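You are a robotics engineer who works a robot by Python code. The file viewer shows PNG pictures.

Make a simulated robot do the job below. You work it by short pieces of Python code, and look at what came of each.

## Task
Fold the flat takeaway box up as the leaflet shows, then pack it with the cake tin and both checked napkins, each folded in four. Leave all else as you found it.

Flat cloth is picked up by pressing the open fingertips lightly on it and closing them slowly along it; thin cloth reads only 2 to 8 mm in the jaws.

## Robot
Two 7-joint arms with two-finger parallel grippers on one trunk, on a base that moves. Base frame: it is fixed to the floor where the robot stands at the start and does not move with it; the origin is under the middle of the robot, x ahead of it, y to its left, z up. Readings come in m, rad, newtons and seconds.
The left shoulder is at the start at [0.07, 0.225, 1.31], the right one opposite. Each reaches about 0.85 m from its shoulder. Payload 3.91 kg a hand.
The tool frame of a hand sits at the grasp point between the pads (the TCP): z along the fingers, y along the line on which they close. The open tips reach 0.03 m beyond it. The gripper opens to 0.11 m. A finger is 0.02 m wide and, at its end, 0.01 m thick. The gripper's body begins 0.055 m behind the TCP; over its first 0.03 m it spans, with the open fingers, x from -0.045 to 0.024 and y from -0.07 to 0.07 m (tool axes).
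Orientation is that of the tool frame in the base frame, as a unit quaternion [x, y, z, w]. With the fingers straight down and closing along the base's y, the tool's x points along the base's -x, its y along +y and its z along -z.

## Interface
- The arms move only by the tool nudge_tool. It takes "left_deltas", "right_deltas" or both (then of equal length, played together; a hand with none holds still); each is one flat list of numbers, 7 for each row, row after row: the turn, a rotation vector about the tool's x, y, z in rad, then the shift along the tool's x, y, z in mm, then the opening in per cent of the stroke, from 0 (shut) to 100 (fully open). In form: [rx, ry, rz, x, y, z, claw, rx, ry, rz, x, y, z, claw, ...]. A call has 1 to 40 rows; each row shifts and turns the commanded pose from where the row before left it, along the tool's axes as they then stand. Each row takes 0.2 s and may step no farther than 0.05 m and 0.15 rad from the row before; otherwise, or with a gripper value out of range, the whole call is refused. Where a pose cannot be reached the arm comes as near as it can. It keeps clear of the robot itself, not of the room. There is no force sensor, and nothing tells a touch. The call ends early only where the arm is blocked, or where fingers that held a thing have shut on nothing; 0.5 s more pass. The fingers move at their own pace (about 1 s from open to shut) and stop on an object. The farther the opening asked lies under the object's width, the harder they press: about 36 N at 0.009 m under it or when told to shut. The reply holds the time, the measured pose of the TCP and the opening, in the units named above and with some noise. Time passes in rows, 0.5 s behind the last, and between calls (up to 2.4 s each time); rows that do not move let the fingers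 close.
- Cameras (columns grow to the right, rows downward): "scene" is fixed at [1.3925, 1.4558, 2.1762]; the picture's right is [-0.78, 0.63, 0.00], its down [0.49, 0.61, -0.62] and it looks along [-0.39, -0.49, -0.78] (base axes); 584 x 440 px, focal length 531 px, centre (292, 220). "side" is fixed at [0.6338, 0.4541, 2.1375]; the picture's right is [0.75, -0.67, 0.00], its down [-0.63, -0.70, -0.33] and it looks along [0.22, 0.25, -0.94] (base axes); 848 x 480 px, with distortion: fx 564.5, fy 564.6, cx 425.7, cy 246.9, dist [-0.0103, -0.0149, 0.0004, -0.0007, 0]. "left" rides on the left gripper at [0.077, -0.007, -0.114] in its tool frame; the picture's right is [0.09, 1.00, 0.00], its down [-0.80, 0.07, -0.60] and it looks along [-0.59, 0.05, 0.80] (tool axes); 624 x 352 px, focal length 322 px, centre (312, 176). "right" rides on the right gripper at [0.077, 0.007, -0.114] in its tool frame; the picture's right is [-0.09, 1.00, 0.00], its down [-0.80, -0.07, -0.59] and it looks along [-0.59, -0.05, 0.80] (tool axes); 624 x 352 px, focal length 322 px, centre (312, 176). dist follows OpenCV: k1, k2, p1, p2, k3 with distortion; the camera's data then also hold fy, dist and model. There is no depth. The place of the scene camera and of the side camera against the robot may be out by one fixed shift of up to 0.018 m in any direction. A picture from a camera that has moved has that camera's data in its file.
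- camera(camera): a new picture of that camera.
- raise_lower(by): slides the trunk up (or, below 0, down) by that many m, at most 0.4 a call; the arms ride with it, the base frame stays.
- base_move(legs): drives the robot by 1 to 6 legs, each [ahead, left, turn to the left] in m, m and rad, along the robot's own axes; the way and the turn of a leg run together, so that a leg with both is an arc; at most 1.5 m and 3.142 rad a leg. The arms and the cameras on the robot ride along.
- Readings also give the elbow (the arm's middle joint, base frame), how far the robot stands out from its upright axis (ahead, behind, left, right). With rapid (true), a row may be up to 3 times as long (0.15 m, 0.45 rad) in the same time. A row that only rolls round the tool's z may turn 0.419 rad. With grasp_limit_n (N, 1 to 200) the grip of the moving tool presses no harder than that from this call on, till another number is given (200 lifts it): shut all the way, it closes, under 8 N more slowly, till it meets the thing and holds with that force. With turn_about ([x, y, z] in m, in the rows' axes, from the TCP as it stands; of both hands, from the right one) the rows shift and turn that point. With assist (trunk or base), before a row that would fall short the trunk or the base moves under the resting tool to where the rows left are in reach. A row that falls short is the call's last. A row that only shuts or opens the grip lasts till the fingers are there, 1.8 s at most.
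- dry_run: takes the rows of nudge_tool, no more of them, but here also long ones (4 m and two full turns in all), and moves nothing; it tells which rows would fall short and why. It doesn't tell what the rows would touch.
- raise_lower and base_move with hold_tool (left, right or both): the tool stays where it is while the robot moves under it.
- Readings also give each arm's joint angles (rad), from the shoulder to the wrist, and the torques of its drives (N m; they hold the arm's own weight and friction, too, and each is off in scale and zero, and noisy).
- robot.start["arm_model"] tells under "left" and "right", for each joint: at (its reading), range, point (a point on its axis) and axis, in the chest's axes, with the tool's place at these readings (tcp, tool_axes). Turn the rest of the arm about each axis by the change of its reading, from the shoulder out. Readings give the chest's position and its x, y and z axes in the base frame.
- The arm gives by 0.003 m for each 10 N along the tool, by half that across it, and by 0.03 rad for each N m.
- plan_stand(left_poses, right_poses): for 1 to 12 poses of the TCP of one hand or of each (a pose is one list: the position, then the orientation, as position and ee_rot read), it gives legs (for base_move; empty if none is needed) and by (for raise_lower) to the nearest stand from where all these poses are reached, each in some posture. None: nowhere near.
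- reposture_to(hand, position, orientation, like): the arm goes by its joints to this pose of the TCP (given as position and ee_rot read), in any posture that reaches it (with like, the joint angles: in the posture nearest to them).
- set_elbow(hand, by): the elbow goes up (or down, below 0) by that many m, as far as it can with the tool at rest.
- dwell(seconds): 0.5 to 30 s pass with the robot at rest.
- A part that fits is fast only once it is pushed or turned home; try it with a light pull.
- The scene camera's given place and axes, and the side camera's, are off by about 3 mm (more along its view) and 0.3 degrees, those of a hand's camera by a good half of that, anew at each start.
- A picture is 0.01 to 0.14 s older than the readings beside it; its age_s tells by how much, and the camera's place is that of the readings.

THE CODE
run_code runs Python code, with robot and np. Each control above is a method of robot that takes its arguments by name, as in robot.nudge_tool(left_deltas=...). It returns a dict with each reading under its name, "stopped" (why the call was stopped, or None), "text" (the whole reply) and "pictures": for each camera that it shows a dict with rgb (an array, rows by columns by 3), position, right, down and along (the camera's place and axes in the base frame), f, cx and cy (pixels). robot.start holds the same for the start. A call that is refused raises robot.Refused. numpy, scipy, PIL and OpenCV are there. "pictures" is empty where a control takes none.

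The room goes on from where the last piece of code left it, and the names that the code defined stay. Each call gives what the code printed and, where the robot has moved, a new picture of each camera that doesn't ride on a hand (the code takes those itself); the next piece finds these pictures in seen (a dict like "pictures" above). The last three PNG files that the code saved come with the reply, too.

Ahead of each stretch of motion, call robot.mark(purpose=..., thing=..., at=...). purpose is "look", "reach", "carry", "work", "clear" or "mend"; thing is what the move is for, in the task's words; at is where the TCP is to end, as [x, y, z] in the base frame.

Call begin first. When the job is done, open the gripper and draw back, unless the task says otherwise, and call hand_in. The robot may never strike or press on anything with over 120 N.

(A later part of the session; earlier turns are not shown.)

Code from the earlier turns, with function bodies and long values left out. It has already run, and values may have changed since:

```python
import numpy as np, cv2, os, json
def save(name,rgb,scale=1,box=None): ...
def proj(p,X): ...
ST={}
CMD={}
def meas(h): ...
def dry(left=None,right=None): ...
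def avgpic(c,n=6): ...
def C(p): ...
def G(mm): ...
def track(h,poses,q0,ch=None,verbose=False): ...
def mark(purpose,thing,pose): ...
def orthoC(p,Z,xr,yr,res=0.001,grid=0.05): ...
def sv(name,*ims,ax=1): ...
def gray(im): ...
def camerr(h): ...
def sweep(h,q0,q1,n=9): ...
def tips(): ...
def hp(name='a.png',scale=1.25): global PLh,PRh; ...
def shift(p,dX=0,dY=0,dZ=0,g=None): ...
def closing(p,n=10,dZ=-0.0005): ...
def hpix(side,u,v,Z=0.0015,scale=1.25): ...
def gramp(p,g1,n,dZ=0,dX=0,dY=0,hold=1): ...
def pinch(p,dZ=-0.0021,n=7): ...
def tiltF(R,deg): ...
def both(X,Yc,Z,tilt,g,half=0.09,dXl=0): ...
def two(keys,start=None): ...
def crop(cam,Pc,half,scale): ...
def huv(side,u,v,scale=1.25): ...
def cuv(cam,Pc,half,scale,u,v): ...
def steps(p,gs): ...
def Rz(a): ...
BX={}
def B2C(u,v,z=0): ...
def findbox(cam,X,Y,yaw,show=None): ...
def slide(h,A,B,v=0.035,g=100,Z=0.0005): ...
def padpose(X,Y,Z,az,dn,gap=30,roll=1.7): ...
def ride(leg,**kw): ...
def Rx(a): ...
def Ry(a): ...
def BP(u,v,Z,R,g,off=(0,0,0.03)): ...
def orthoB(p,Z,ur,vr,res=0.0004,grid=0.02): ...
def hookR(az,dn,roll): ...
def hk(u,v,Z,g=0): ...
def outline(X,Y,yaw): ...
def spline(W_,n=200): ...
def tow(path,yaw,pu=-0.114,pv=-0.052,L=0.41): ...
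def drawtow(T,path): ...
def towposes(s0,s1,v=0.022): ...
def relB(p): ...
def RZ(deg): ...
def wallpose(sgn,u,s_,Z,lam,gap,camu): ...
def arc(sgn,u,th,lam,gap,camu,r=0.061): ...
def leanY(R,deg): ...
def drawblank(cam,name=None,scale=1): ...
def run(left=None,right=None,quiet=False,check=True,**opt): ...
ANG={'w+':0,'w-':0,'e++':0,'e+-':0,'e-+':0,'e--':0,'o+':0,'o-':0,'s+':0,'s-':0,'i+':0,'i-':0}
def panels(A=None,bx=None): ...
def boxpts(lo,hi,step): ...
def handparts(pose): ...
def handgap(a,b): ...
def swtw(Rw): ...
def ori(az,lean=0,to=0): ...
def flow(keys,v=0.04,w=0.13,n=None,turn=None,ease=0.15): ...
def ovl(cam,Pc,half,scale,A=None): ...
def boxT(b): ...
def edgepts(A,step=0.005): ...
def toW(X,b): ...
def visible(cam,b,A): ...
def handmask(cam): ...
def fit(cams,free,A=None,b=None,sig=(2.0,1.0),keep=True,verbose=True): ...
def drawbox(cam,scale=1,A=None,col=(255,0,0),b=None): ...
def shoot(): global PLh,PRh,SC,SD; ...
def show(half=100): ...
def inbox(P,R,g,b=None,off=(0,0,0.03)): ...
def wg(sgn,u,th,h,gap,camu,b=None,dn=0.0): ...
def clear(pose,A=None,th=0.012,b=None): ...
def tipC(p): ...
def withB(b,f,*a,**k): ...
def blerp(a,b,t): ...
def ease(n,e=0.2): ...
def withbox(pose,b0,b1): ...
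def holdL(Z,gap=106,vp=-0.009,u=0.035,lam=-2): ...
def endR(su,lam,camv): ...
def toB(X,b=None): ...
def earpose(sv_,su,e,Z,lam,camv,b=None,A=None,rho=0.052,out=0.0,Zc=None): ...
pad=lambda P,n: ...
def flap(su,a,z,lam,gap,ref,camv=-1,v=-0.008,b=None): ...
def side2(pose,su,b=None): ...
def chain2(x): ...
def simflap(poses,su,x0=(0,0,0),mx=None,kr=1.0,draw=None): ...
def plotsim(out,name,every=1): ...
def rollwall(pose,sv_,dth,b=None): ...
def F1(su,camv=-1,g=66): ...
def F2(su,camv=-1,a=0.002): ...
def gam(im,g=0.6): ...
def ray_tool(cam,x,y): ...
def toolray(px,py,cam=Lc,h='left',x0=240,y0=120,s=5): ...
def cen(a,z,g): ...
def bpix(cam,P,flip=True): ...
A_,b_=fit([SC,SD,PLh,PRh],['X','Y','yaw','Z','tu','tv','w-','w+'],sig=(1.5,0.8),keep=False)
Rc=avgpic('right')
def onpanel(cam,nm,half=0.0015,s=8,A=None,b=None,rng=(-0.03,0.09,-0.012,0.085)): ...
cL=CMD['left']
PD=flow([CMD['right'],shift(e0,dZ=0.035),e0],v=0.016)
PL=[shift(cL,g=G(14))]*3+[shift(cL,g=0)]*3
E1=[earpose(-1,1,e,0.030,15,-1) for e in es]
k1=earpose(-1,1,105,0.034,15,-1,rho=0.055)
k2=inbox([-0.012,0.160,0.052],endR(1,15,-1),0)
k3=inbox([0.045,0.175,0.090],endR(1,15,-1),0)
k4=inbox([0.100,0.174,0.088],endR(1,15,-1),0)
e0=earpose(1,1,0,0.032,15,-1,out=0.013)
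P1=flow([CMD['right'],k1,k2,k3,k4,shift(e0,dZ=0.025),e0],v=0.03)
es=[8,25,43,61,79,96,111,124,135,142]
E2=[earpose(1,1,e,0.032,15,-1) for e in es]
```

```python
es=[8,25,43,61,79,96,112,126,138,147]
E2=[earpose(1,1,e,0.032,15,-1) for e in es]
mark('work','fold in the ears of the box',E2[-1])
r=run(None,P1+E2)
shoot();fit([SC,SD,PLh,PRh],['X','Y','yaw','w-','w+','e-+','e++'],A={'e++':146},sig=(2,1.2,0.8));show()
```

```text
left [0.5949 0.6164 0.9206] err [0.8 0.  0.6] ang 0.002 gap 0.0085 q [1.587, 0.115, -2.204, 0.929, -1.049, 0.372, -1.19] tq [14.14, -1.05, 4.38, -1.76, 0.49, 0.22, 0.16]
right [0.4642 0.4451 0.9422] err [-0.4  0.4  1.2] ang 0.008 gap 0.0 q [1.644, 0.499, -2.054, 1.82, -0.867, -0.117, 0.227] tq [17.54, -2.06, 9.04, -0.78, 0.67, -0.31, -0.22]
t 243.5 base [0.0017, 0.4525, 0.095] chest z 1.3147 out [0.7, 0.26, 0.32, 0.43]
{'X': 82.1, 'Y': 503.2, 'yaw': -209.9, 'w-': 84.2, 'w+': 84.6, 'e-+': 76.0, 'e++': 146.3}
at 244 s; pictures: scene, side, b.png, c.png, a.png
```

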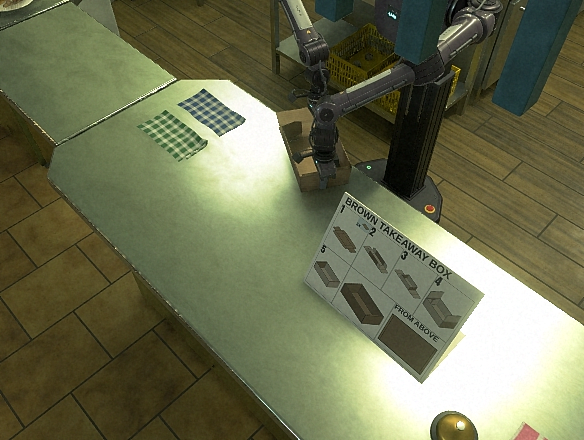

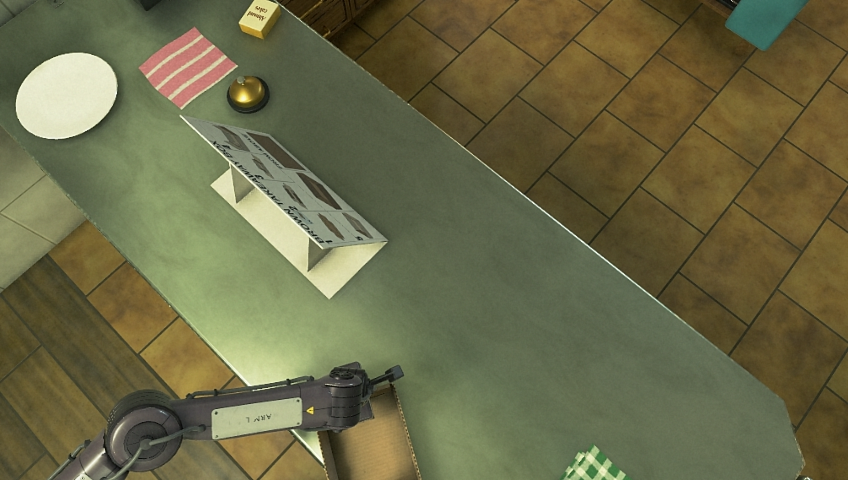

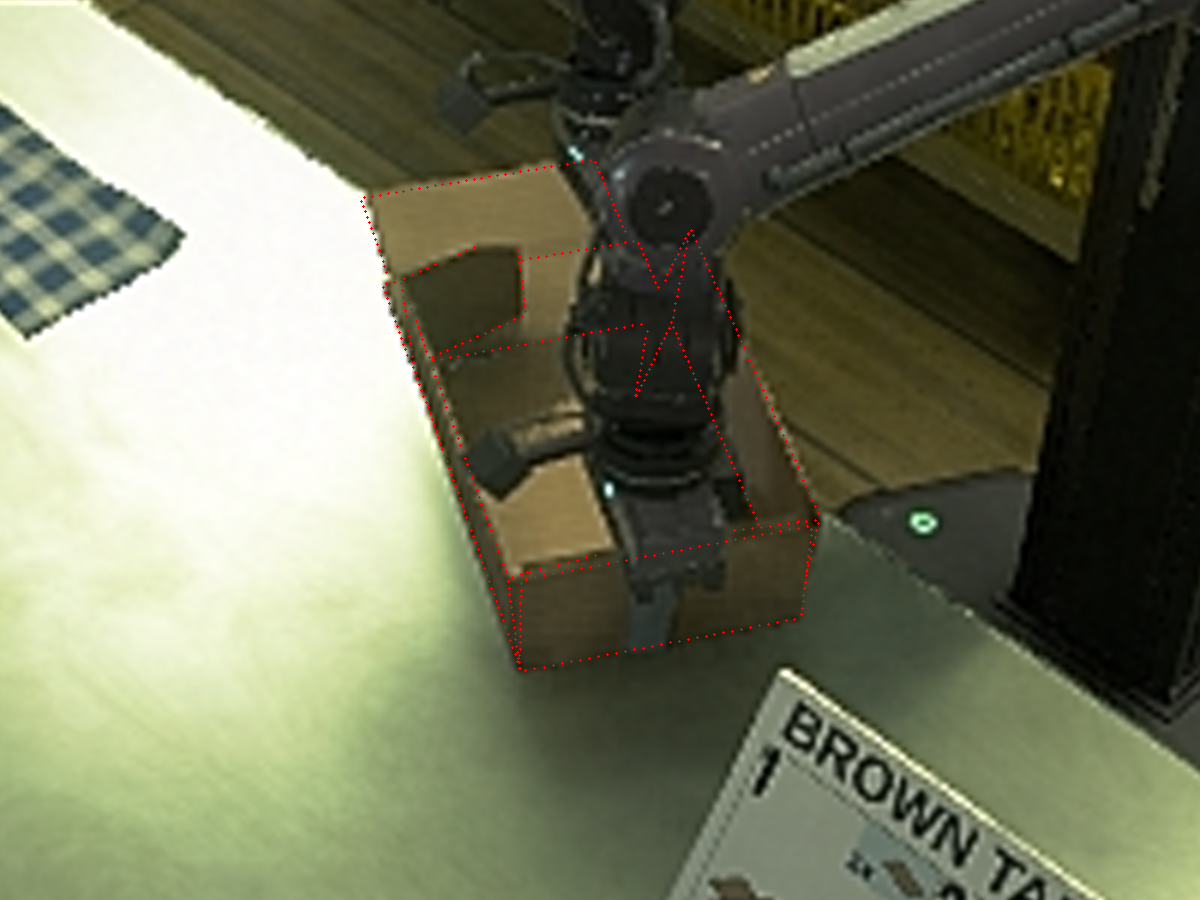

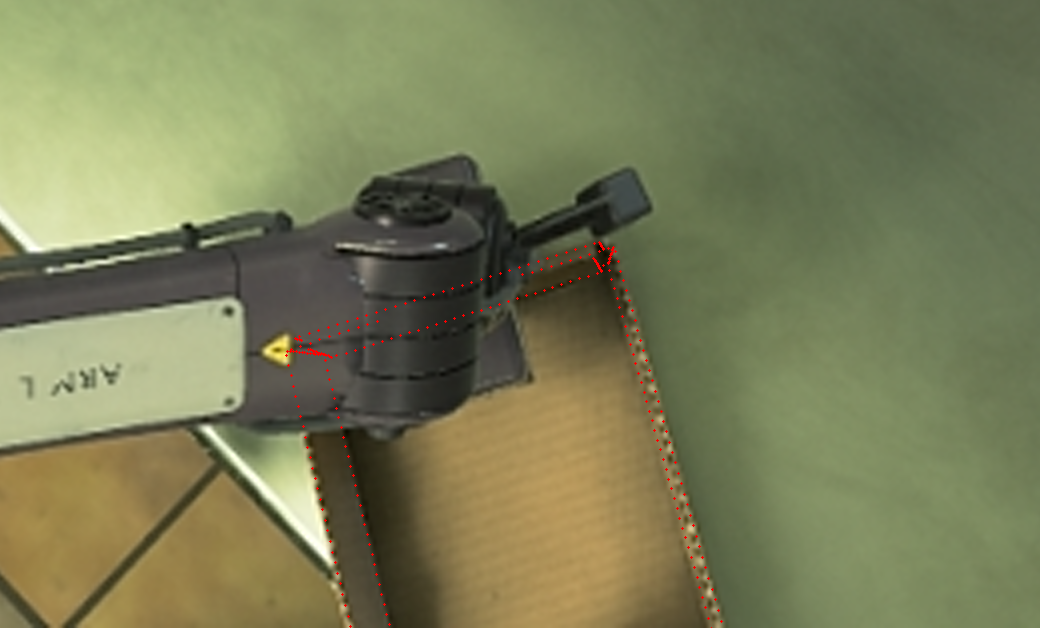

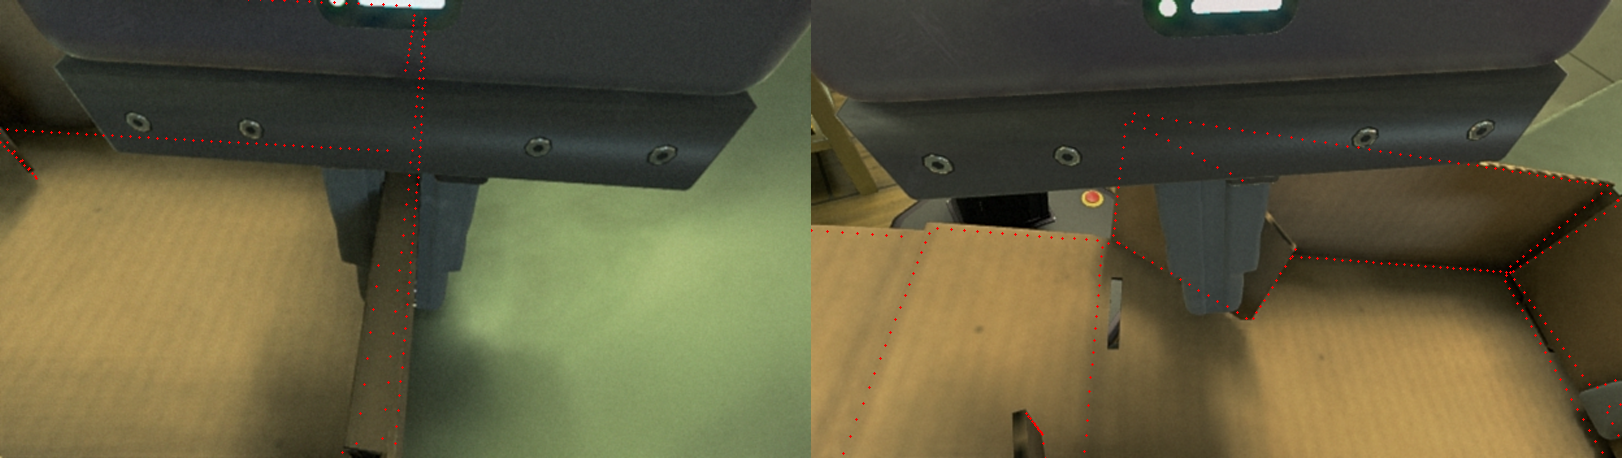

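```python
Rc=avgpic('right');save('c.png',cv2.resize(gam(Rc['rgb'][::-1,::-1][150:330,500:624],0.5),None,fx=6,fy=6,interpolation=cv2.INTER_CUBIC))
ANG['e++']=76
k1=earpose(1,1,104,0.034,15,-1);k2=inbox([0.030,0.168,0.040],endR(1,21,-1),6)
k3=flap(1,0.150,0.045,46,50,'in');k4=flap(1,0.172,0.0,57,66,'in');k5=flap(1,0.160,-0.030,60,66,'in');k6=flap(1,0.134,-0.033,60,66,'in')
P1=flow([CMD['right'],k1,k2,k3,k4,k5,k6],v=0.03)
for p in P1: print(tipC(p),round(p[2]*1.1),toB(C(p[0]+p[1][:,2]*0.03)).round(3),clear(p))
Pa=flow(F1(1),v=0.022)
print(dry(None,P1+Pa))
print(track('right',P1+Pa+flow(F2(1),v=0.01),ST['right_joint angles']))
```

```text
[  7. 442.  32.] 0 [0.035 0.09  0.032] f+:e++ 6
[  1. 420.  33.] 0 [0.028 0.113 0.033] f+:e++ -1 f-:e++ 4
[-11. 396.  36.] 1 [0.027 0.139 0.036] f+:e++ 3 f-:e++ -1
[-27. 374.  40.] 6 [0.03  0.166 0.04 ] 
[-35. 348.  40.] 12 [0.024 0.193 0.04 ] 
[-41. 317.  38.] 21 [0.014 0.222 0.038] 
[-46. 288.  35.] 32 [0.004 0.251 0.035] 
[-52. 262.  31.] 42 [-0.004  0.276  0.031] 
[-57. 246.  26.] 51 [-0.008  0.292  0.026] 
[-63. 234.   3.] 61 [-0.009  0.306  0.003] 
[-67. 228. -27.] 66 [-0.008  0.313 -0.027] 
[-63. 236. -55.] 66 [-0.008  0.304 -0.055] 
[-54. 251. -61.] 66 [-0.008  0.286 -0.061] f-:i+ 8
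[-47. 262. -62.] 66 [-0.008  0.274 -0.062] f-:i+ 2
every row is in reach
('margin 0.14 at 37 [1.45, 0.46, -1.69, 1.54, -1.33, -0.11, 0.02] err 0.0000 elbow>0.32', array([ 1.54372275,  0.41025351, -1.92419982,  1.52935355, -1.20777918,
       -0.01145747,  0.0718891 ]))
at 244 s; pictures: scene, side, c.png
```

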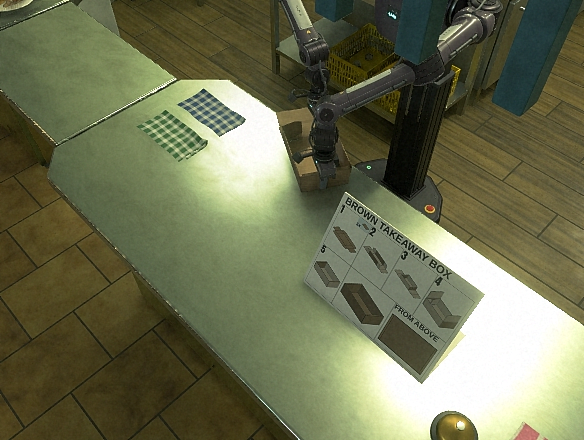

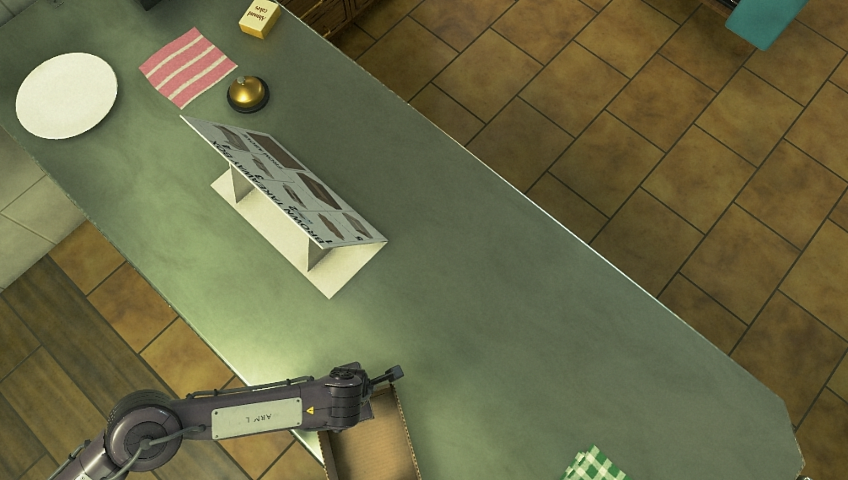

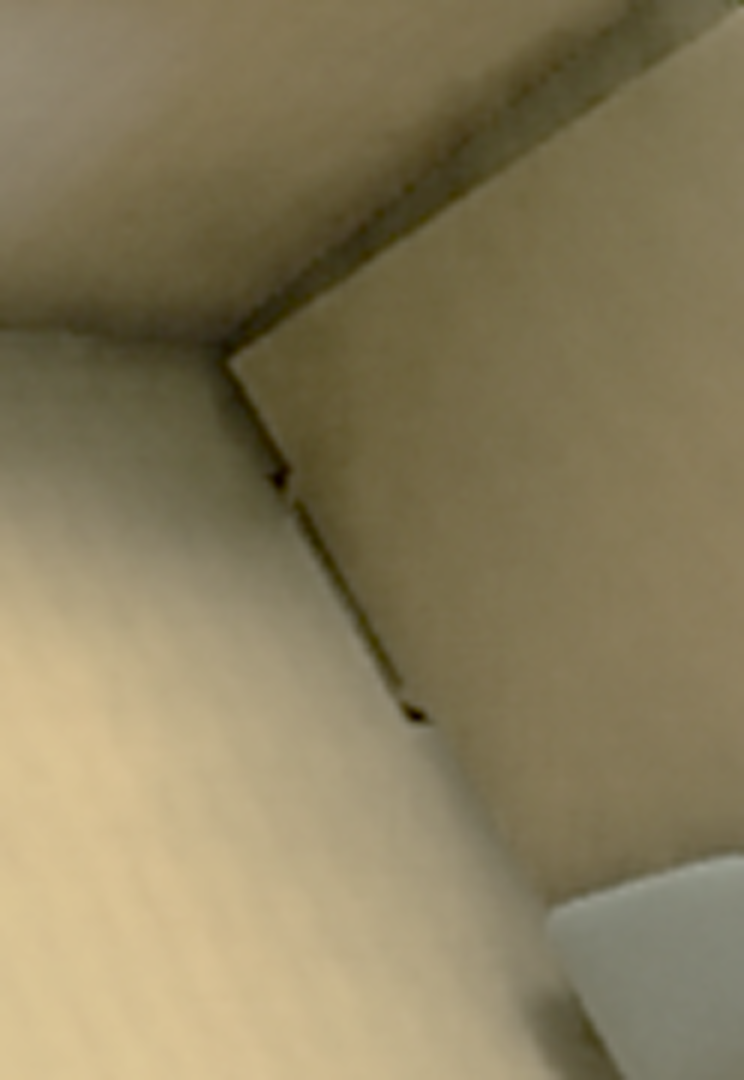

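```python
mark('reach','second end flap of the box',P1[-1])
r=run(None,P1)
shoot();fit([SC,SD,PLh,PRh],['X','Y','yaw','w-','w+','e-+','e++'],sig=(1.5,0.8));show()
print(clear((*meas('right'),G(66))))
```

```text
left [0.5951 0.6156 0.9206] err [ 1.  -0.8  0.6] ang 0.003 gap 0.0085 q [1.578, 0.11, -2.208, 0.913, -1.044, 0.375, -1.192] tq [14.2, -0.77, 4.15, -1.68, 0.15, -0.27, 0.18]
right [0.4192 0.2328 0.8338] err [-0.2 -0.1  0.4] ang 0.008 gap 0.066 q [0.908, 1.223, -2.077, 1.607, 0.361, 0.469, -0.651] tq [10.28, 5.59, 5.93, 1.74, 1.12, 0.18, -0.23]
t 246.8 base [0.0017, 0.4525, 0.093] chest z 1.3177 out [0.7, 0.26, 0.32, 0.57]
{'X': 83.1, 'Y': 505.0, 'yaw': -209.7, 'w-': 75.2, 'w+': 85.2, 'e-+': 79.2, 'e++': 80.0}
f-:i+ 3
at 247 s; pictures: scene, side, b.png, c.png, a.png
```

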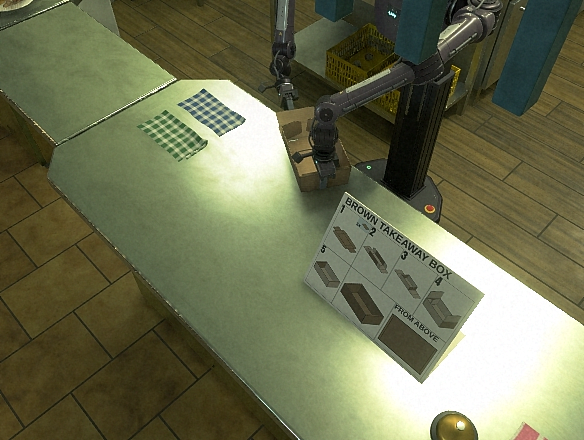

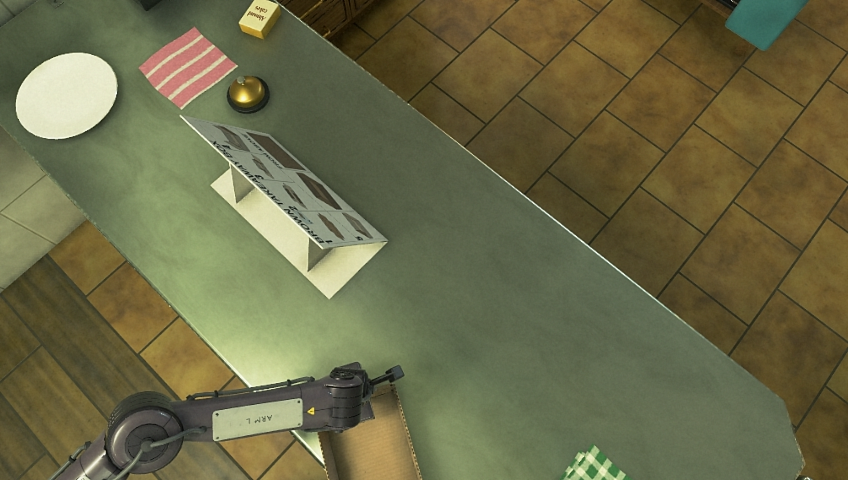

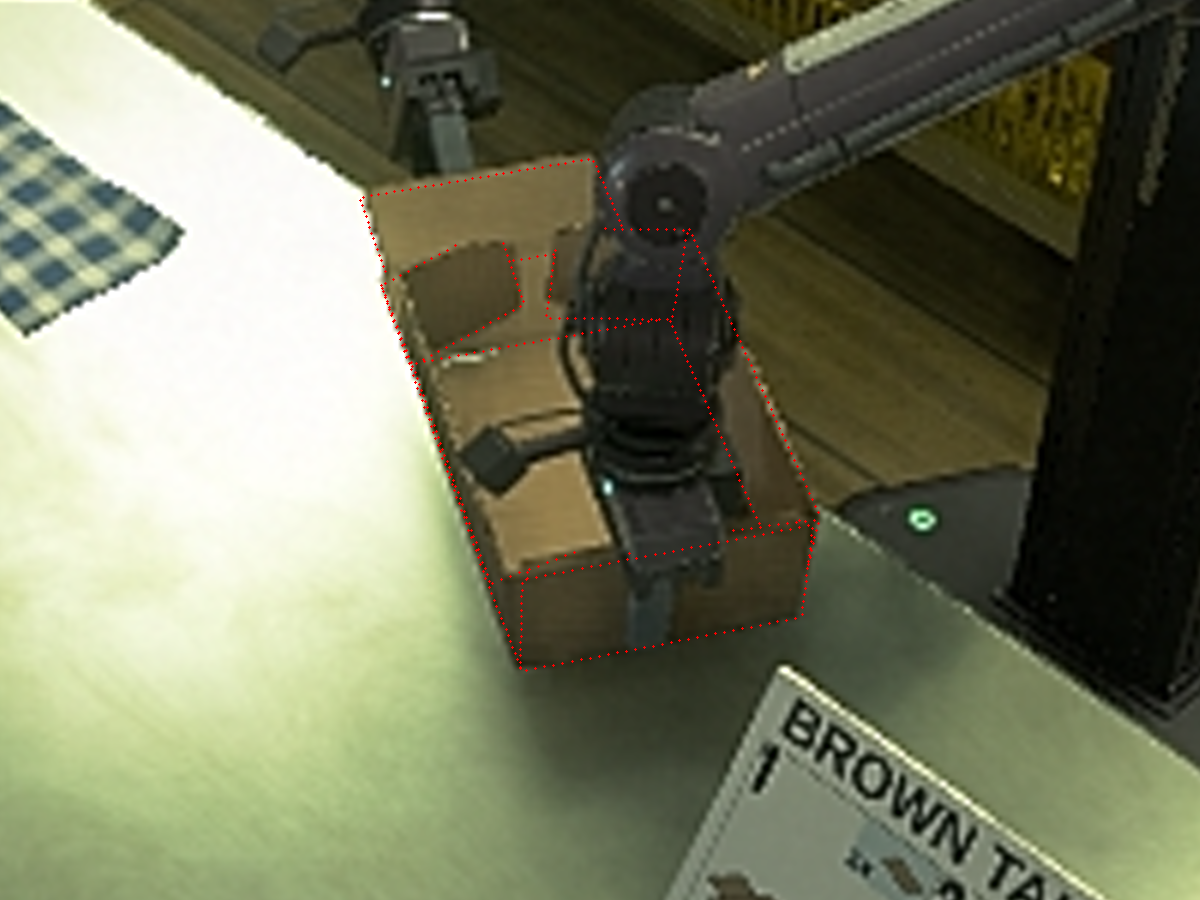

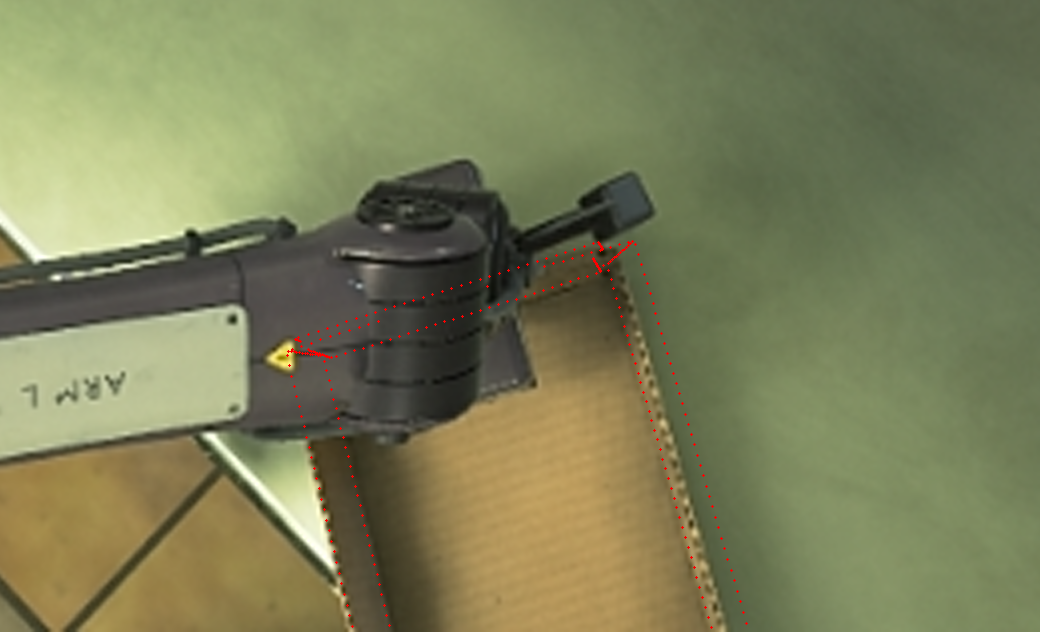

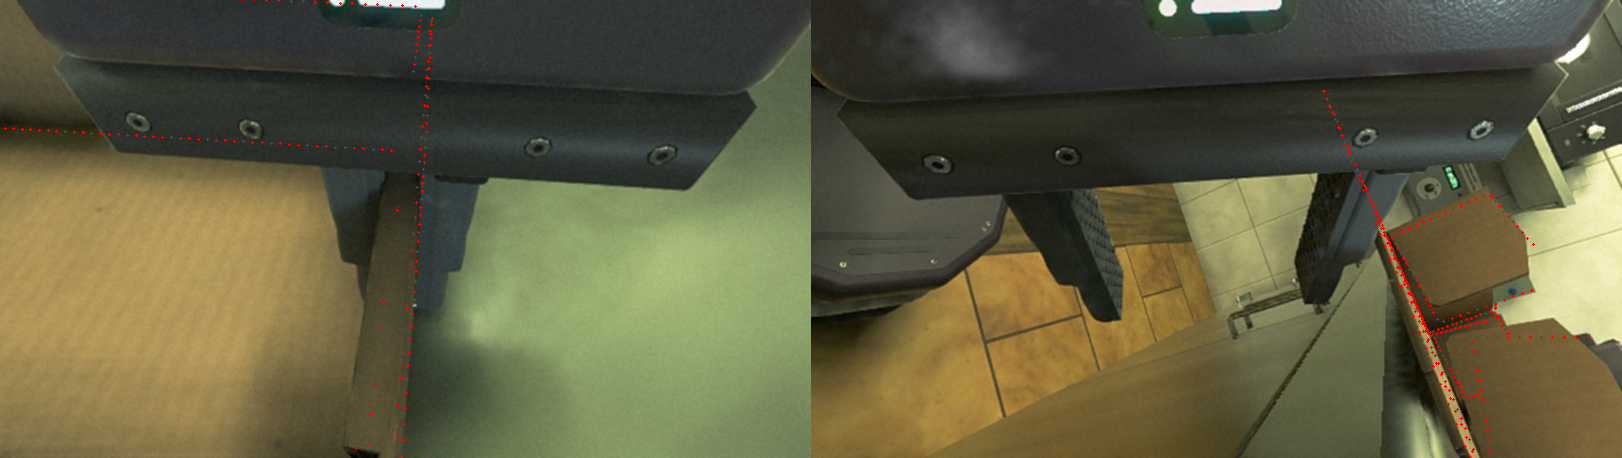

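```python
ANG.update({'w-':84.5,'w+':84.5,'e-+':77,'e++':77});BX.update(X=0.083,Y=0.504)
Pa=flow([CMD['right']]+F1(1)[1:-1]+[flap(1,-0.010,0.114,60,66,'in')],v=0.021)
mark('work','fold up the second end wall of the box',Pa[-1])
r=run(None,Pa);tips()
shoot();fit([SC,SD,PLh,PRh],['X','Y','yaw','o+','s+','i+'],A={'o+':91,'s+':8,'i+':8,'e-+':90,'e++':90},sig=(2,1.2,0.8));show()
```

```text
left [0.5962 0.6206 0.9213] err [2.1 4.2 1.3] ang 0.012 gap 0.0085 q [1.58, 0.11, -2.213, 0.904, -1.047, 0.375, -1.194] tq [12.37, -5.99, 6.81, 0.69, 1.52, 2.25, -0.05]
right [0.4786 0.3593 0.986 ] err [-1.8 -5.3  5.6] ang 0.013 gap 0.0655 q [1.279, 1.244, -1.946, 2.009, -0.061, 0.115, -0.492] tq [10.27, -4.08, 7.91, 2.7, 0.95, 0.02, -0.08]
t 249.9 base [0.0017, 0.4525, 0.093] chest z 1.317 out [0.7, 0.26, 0.32, 0.58]
left tipC [152.3 609.2  11.3] cmd [149.7 605.   10. ] rot err [ 0.008 -0.002  0.009] gap 0.0085
right tipC [ 23.4 382.2  90.7] cmd [ 25.7 387.6  85.4] rot err [-0.012  0.004 -0.003] gap 0.0655
{'X': 84.9, 'Y': 506.2, 'yaw': -208.8, 'o+': 86.8, 's+': 18.4, 'i+': 15.1}
at 250 s; pictures: scene, side, b.png, c.png, a.png
```

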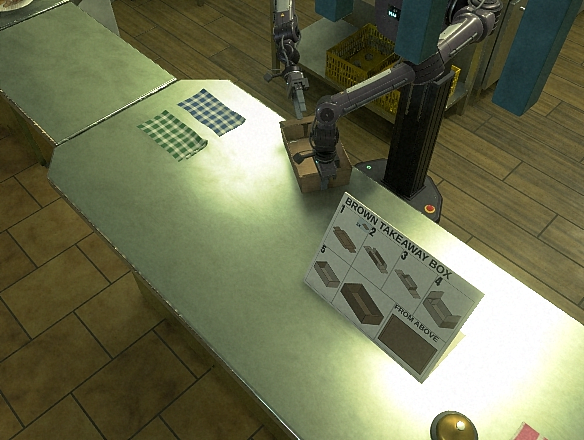

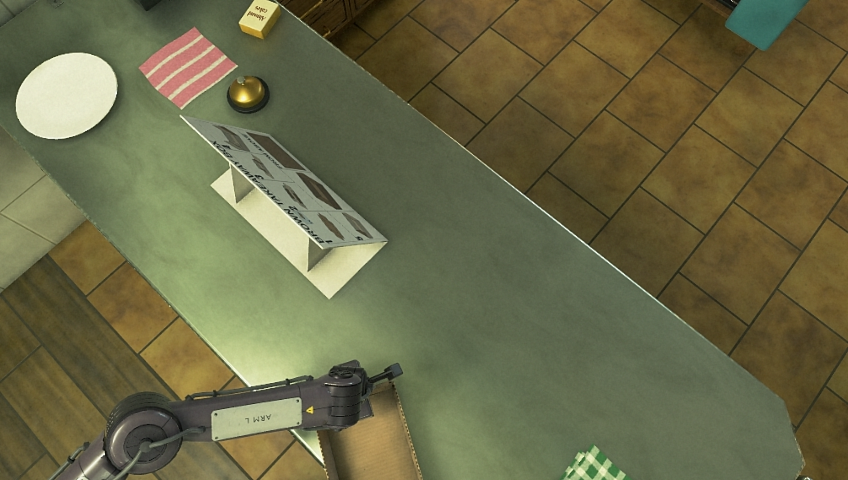

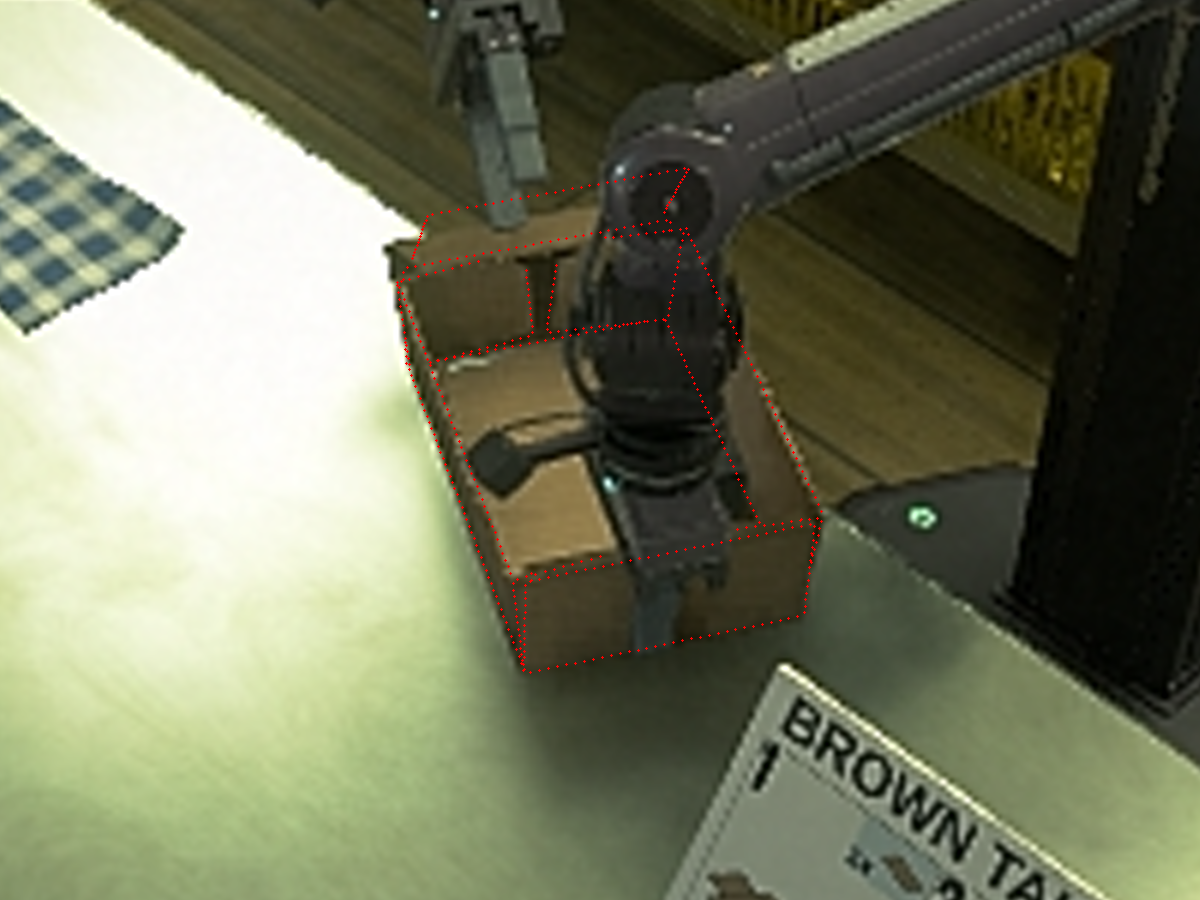

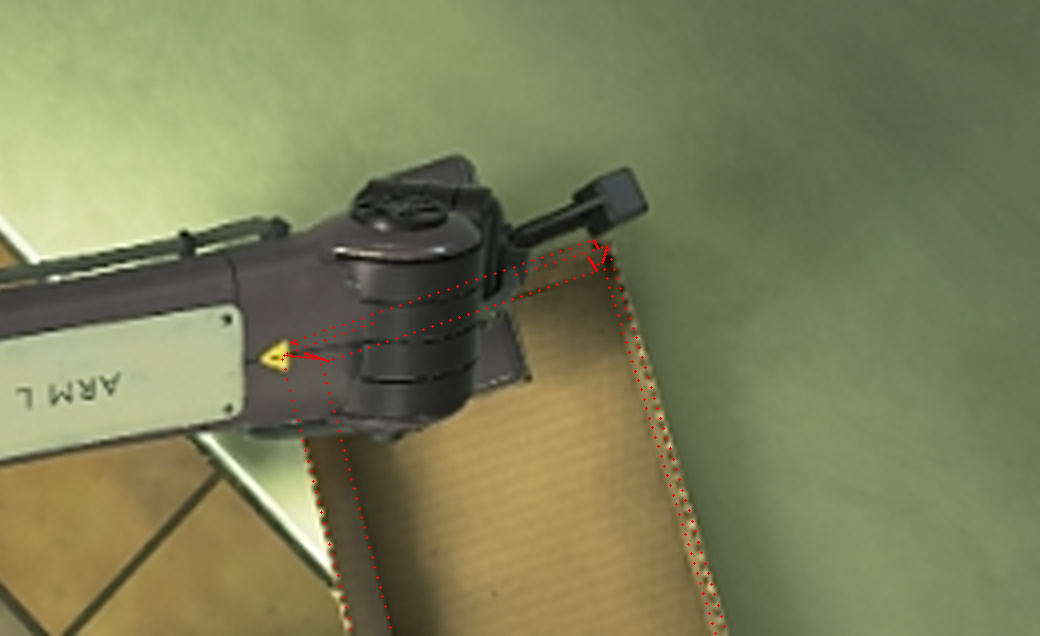

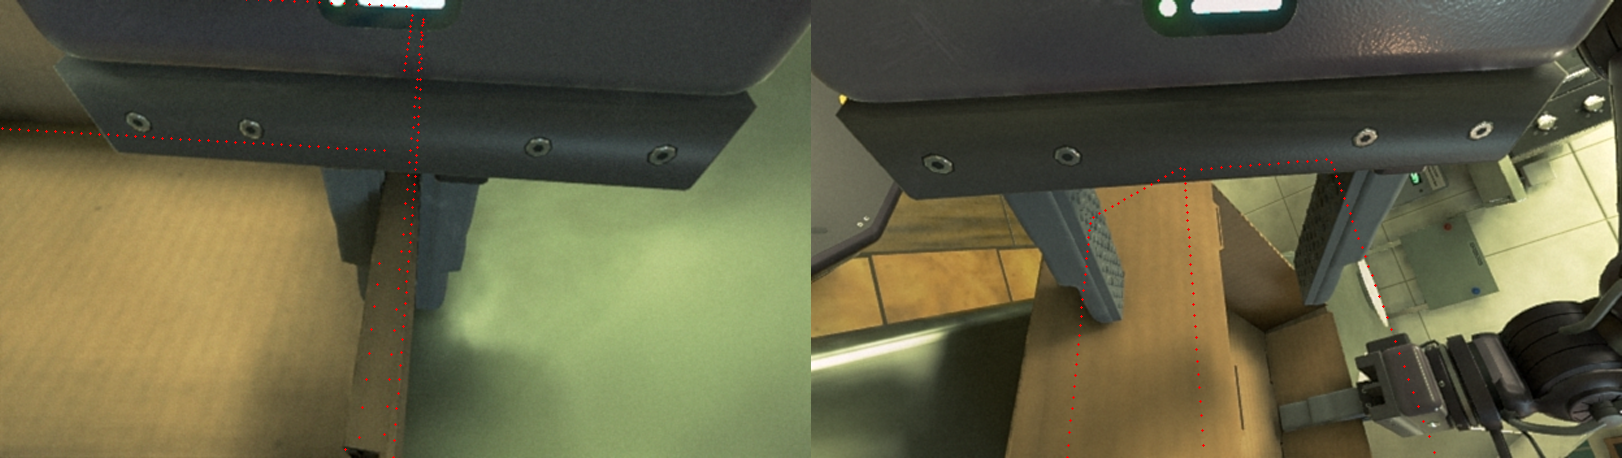

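```python
res=[]
for o0 in (30,45,60):
  for w0 in (135,150,165):
    A_,b_=fit([SC,PRh],['o+','s+','i+'],A={'o+':o0,'s+':(w0-o0)/2,'i+':(w0-o0)/2,'e-+':80,'e++':80},sig=(3,1.5,0.8),keep=False)
Rc=avgpic('right');save('a.png',cv2.resize(gam(Rc['rgb'][::-1,::-1],0.7),None,fx=2.4,fy=2.4,interpolation=cv2.INTER_CUBIC))
cn=boxT(BX)[0]@np.array([0,0.13,0.05])+boxT(BX)[1]
save('b.png',gam(crop(SC,cn,40,14),0.7))
print(toB(C(meas('right')[0]+meas('right')[1]@np.array([0,0.033,0.03]))),toB(C(meas('right')[0]+meas('right')[1]@np.array([0,-0.033,0.03]))))
```

```text
{'o+': 34.3, 's+': 221.7, 'i+': -130.5}
{'o+': 34.3, 's+': 103.7, 'i+': 12.9}
{'o+': 34.3, 's+': -59.9, 'i+': 221.5}
{'o+': 30.0, 's+': 168.5, 'i+': -69.1}
{'o+': 34.3, 's+': 52.0, 'i+': 63.9}
{'o+': 34.3, 's+': 64.5, 'i+': 52.4}
{'o+': 65.4, 's+': 60.8, 'i+': 9.6}
{'o+': 53.5, 's+': 184.0, 'i+': -71.3}
{'o+': 34.3, 's+': 73.2, 'i+': 44.0}
[-0.00552906  0.15506519  0.06230861] [-0.0060668   0.12137288  0.11905841]
at 250 s; pictures: a.png, b.png
```

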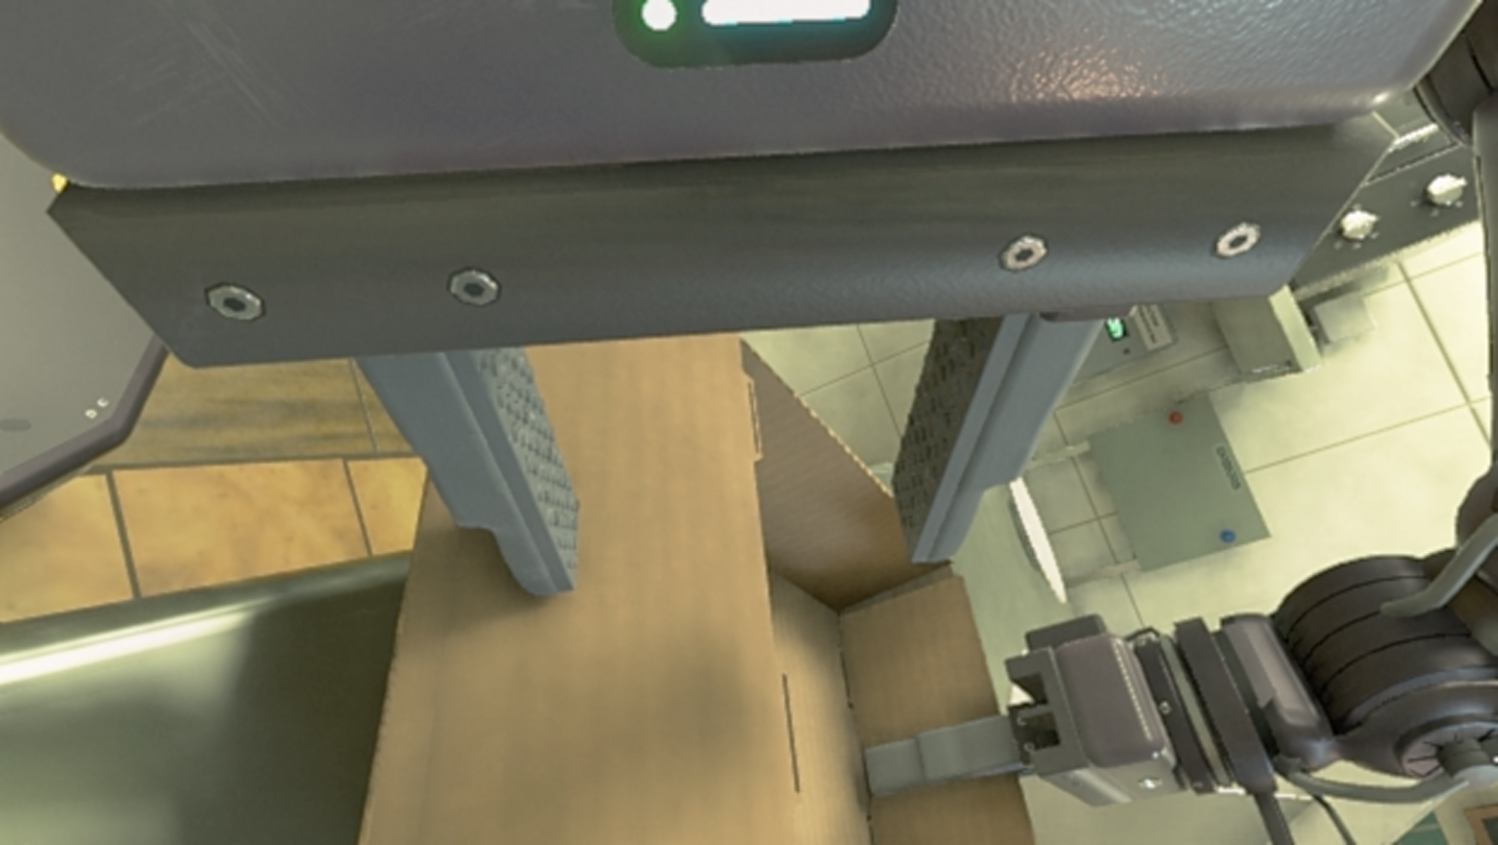

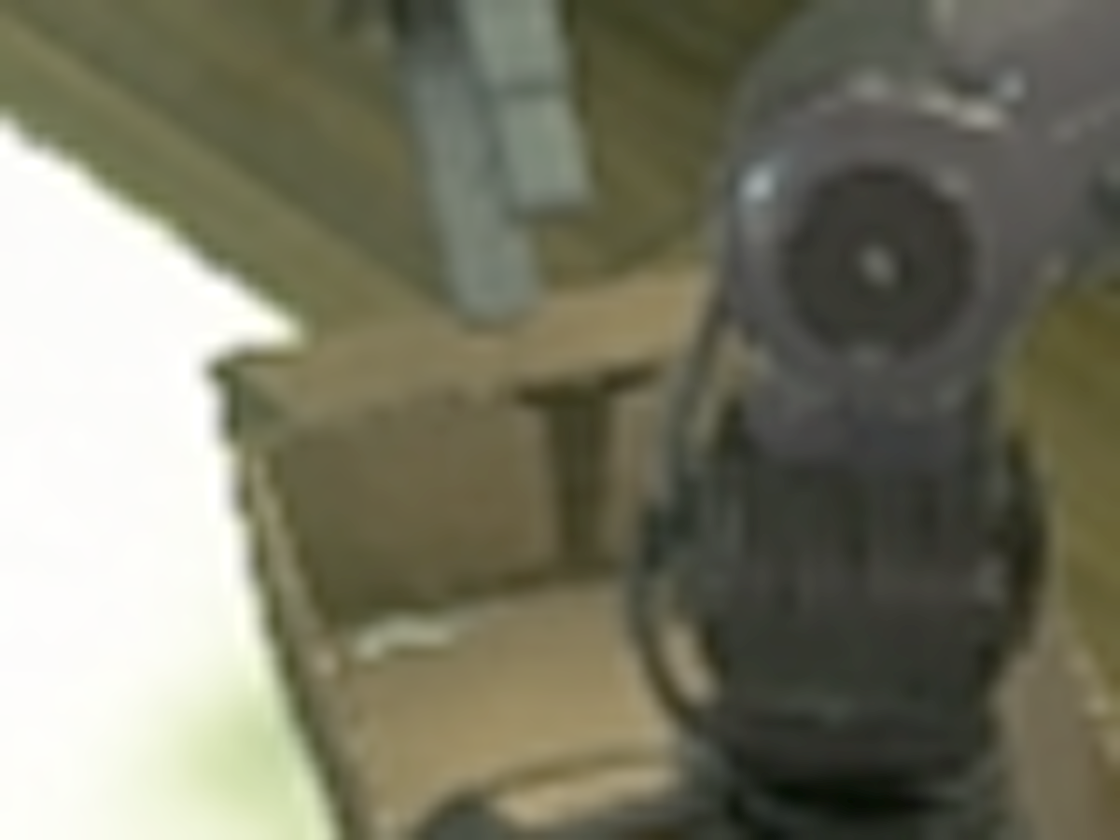

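```python
ANG.update({'o+':34.3,'s+':58,'i+':58.5,'e-+':88,'e++':88})
fit([SC,SD,PRh],['X','Y','yaw','o+','i+','e-+','e++','w-','w+'],sig=(1.5,0.8))
save('a.png',gam(drawbox(Rc,2.4)[::-1,::-1],0.7))
save('b.png',gam(ovl(SC,cn,40,14),0.7))
S=side2((*meas('right'),G(66)),1);plotsim([(np.array([ANG['o+'],ANG['s+'],ANG['i+']]),S)],'c.png')
print(clear((*meas('right'),G(66))),chain2([ANG['o+'],ANG['s+'],ANG['i+']])[0].round(4))
```

```text
{'X': 84.4, 'Y': 506.2, 'yaw': -209.1, 'o+': 34.6, 'i+': 58.7, 'e-+': 94.1, 'e++': 86.5, 'w-': 82.4, 'w+': 84.5}
f+:s+ 5 f+:i+ -1 [[ 0.      0.0017]
 [ 0.0588  0.0423]
 [ 0.0585  0.0493]
 [-0.0056  0.0843]]
at 250 s; pictures: a.png, b.png, c.png
```

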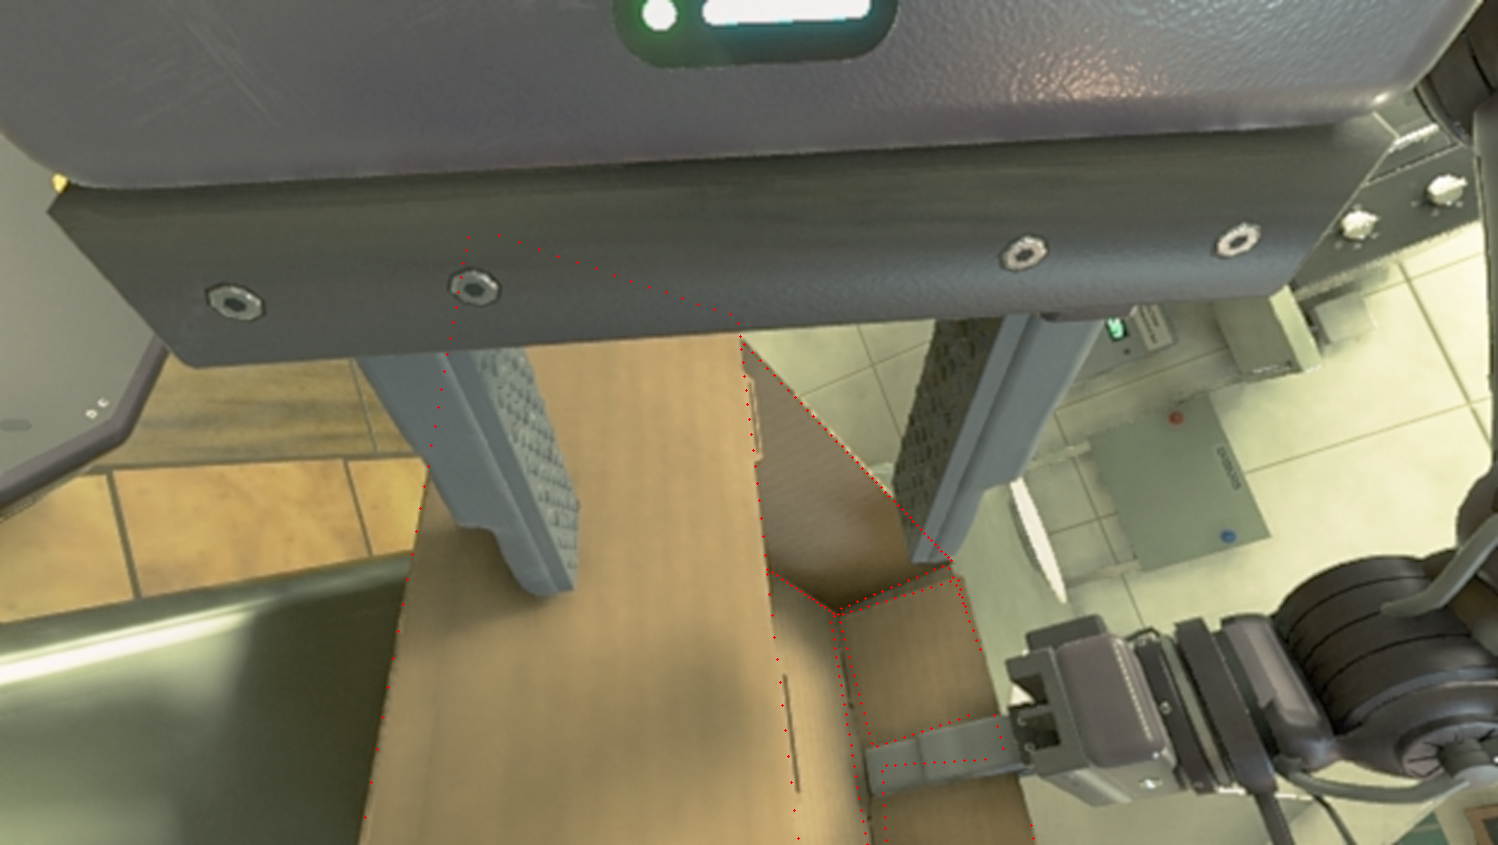

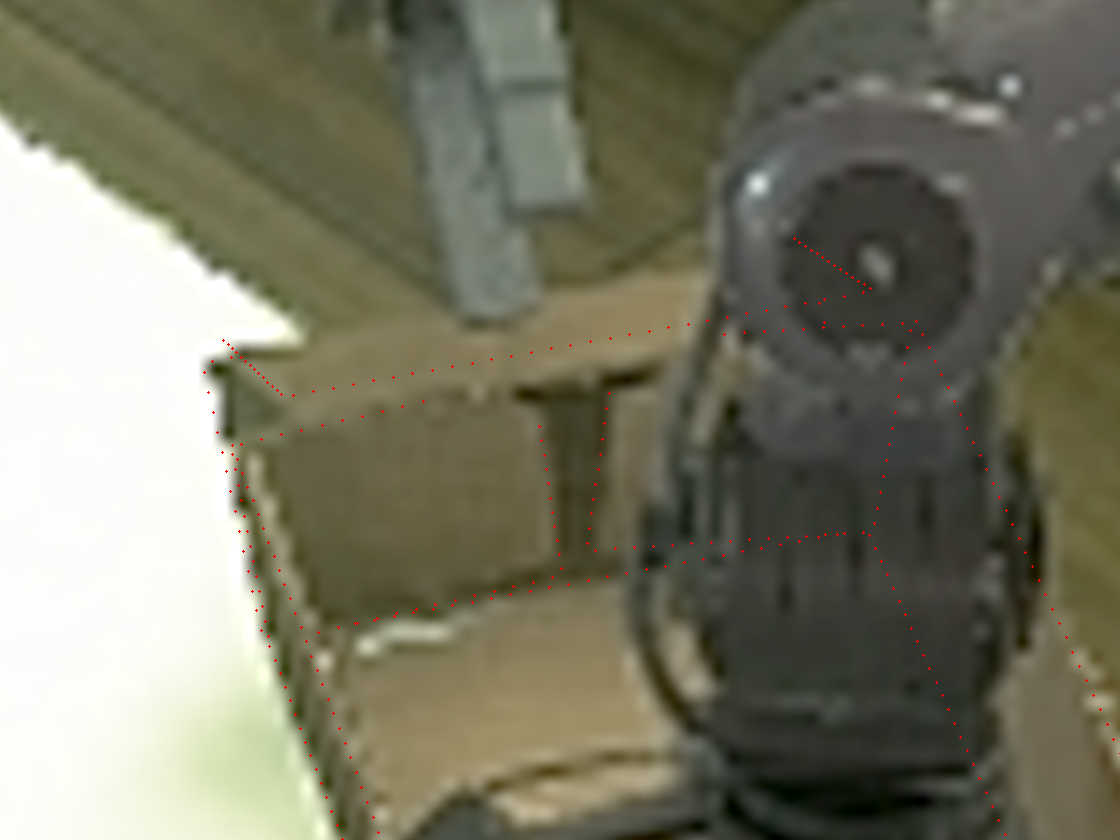

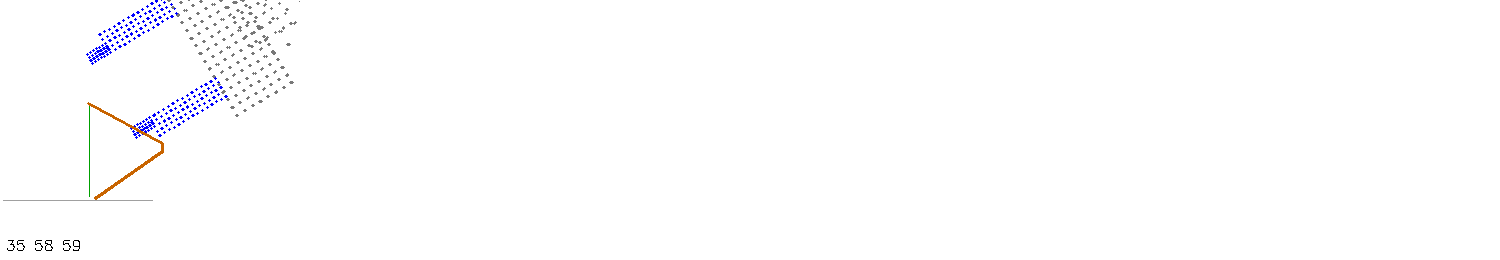

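```python
BX.update(X=0.083,Y=0.504,yaw=np.radians(-209.7))
K=[flap(1,0.046,0.070,56,60,'out'),flap(1,0.064,0.088,44,40,'out'),flap(1,0.066,0.114,28,14,'out'),flap(1,0.042,0.112,12,0,'out')]
P=flow([CMD['right']]+K,v=0.022,w=0.13)
for p in P: print(tipC(p),round(p[2]*1.1),handgap(p,CMD['left']))
mark('mend','second end flap (back off, ears need a deeper crease)',P[-1])
r=run(None,P);tips()
shoot();fit([SC,SD,PLh,PRh],['X','Y','yaw','o+','s+','i+','e-+','e++'],A={'o+':10,'s+':30,'i+':30,'e-+':77,'e++':77,'w-':83.5},sig=(3,1.5,0.8));show()
```

```text
[ 21. 380.  89.] 65 0.168
[ 14. 367.  95.] 60 0.182
[  8. 357.  99.] 51 0.193
[  4. 350. 102.] 40 0.202
[  2. 345. 108.] 30 0.21
[ -0. 342. 115.] 20 0.216
[ -1. 341. 117.] 12 0.22
[  1. 345. 117.] 6 0.206
[  6. 352. 114.] 2 0.186
[  8. 357. 112.] 0 0.175
left [0.5951 0.6158 0.9206] err [ 1.  -0.6  0.6] ang 0.003 gap 0.0085 q [1.58, 0.112, -2.206, 0.92, -1.044, 0.372, -1.19] tq [14.25, -0.9, 4.35, -1.74, 0.27, 0.15, 0.09]
right [0.4736 0.3496 1.0223] err [-0.4 -0.6  1. ] ang 0.006 gap 0.0 q [1.679, 0.836, -1.82, 1.958, -1.18, -0.016, 0.063] tq [17.31, -1.3, 9.0, -0.36, 0.33, -0.35, -0.2]
t 252.5 base [0.0017, 0.4525, 0.095] chest z 1.3179 out [0.7, 0.26, 0.32, 0.51]
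left tipC [150.6 604.3  10.6] cmd [149.7 605.   10. ] rot err [0.001 0.002 0.002] gap 0.0085
right tipC [  7.7 356.  112.9] cmd [  8.2 356.7 112. ] rot err [-0.005 -0.    -0.004] gap 0.0
{'X': 83.3, 'Y': 503.9, 'yaw': -209.5, 'o+': 14.9, 's+': 27.0, 'i+': 27.4, 'e-+': 71.4, 'e++': 87.2}
at 252 s; pictures: scene, side, b.png, c.png, a.png
```

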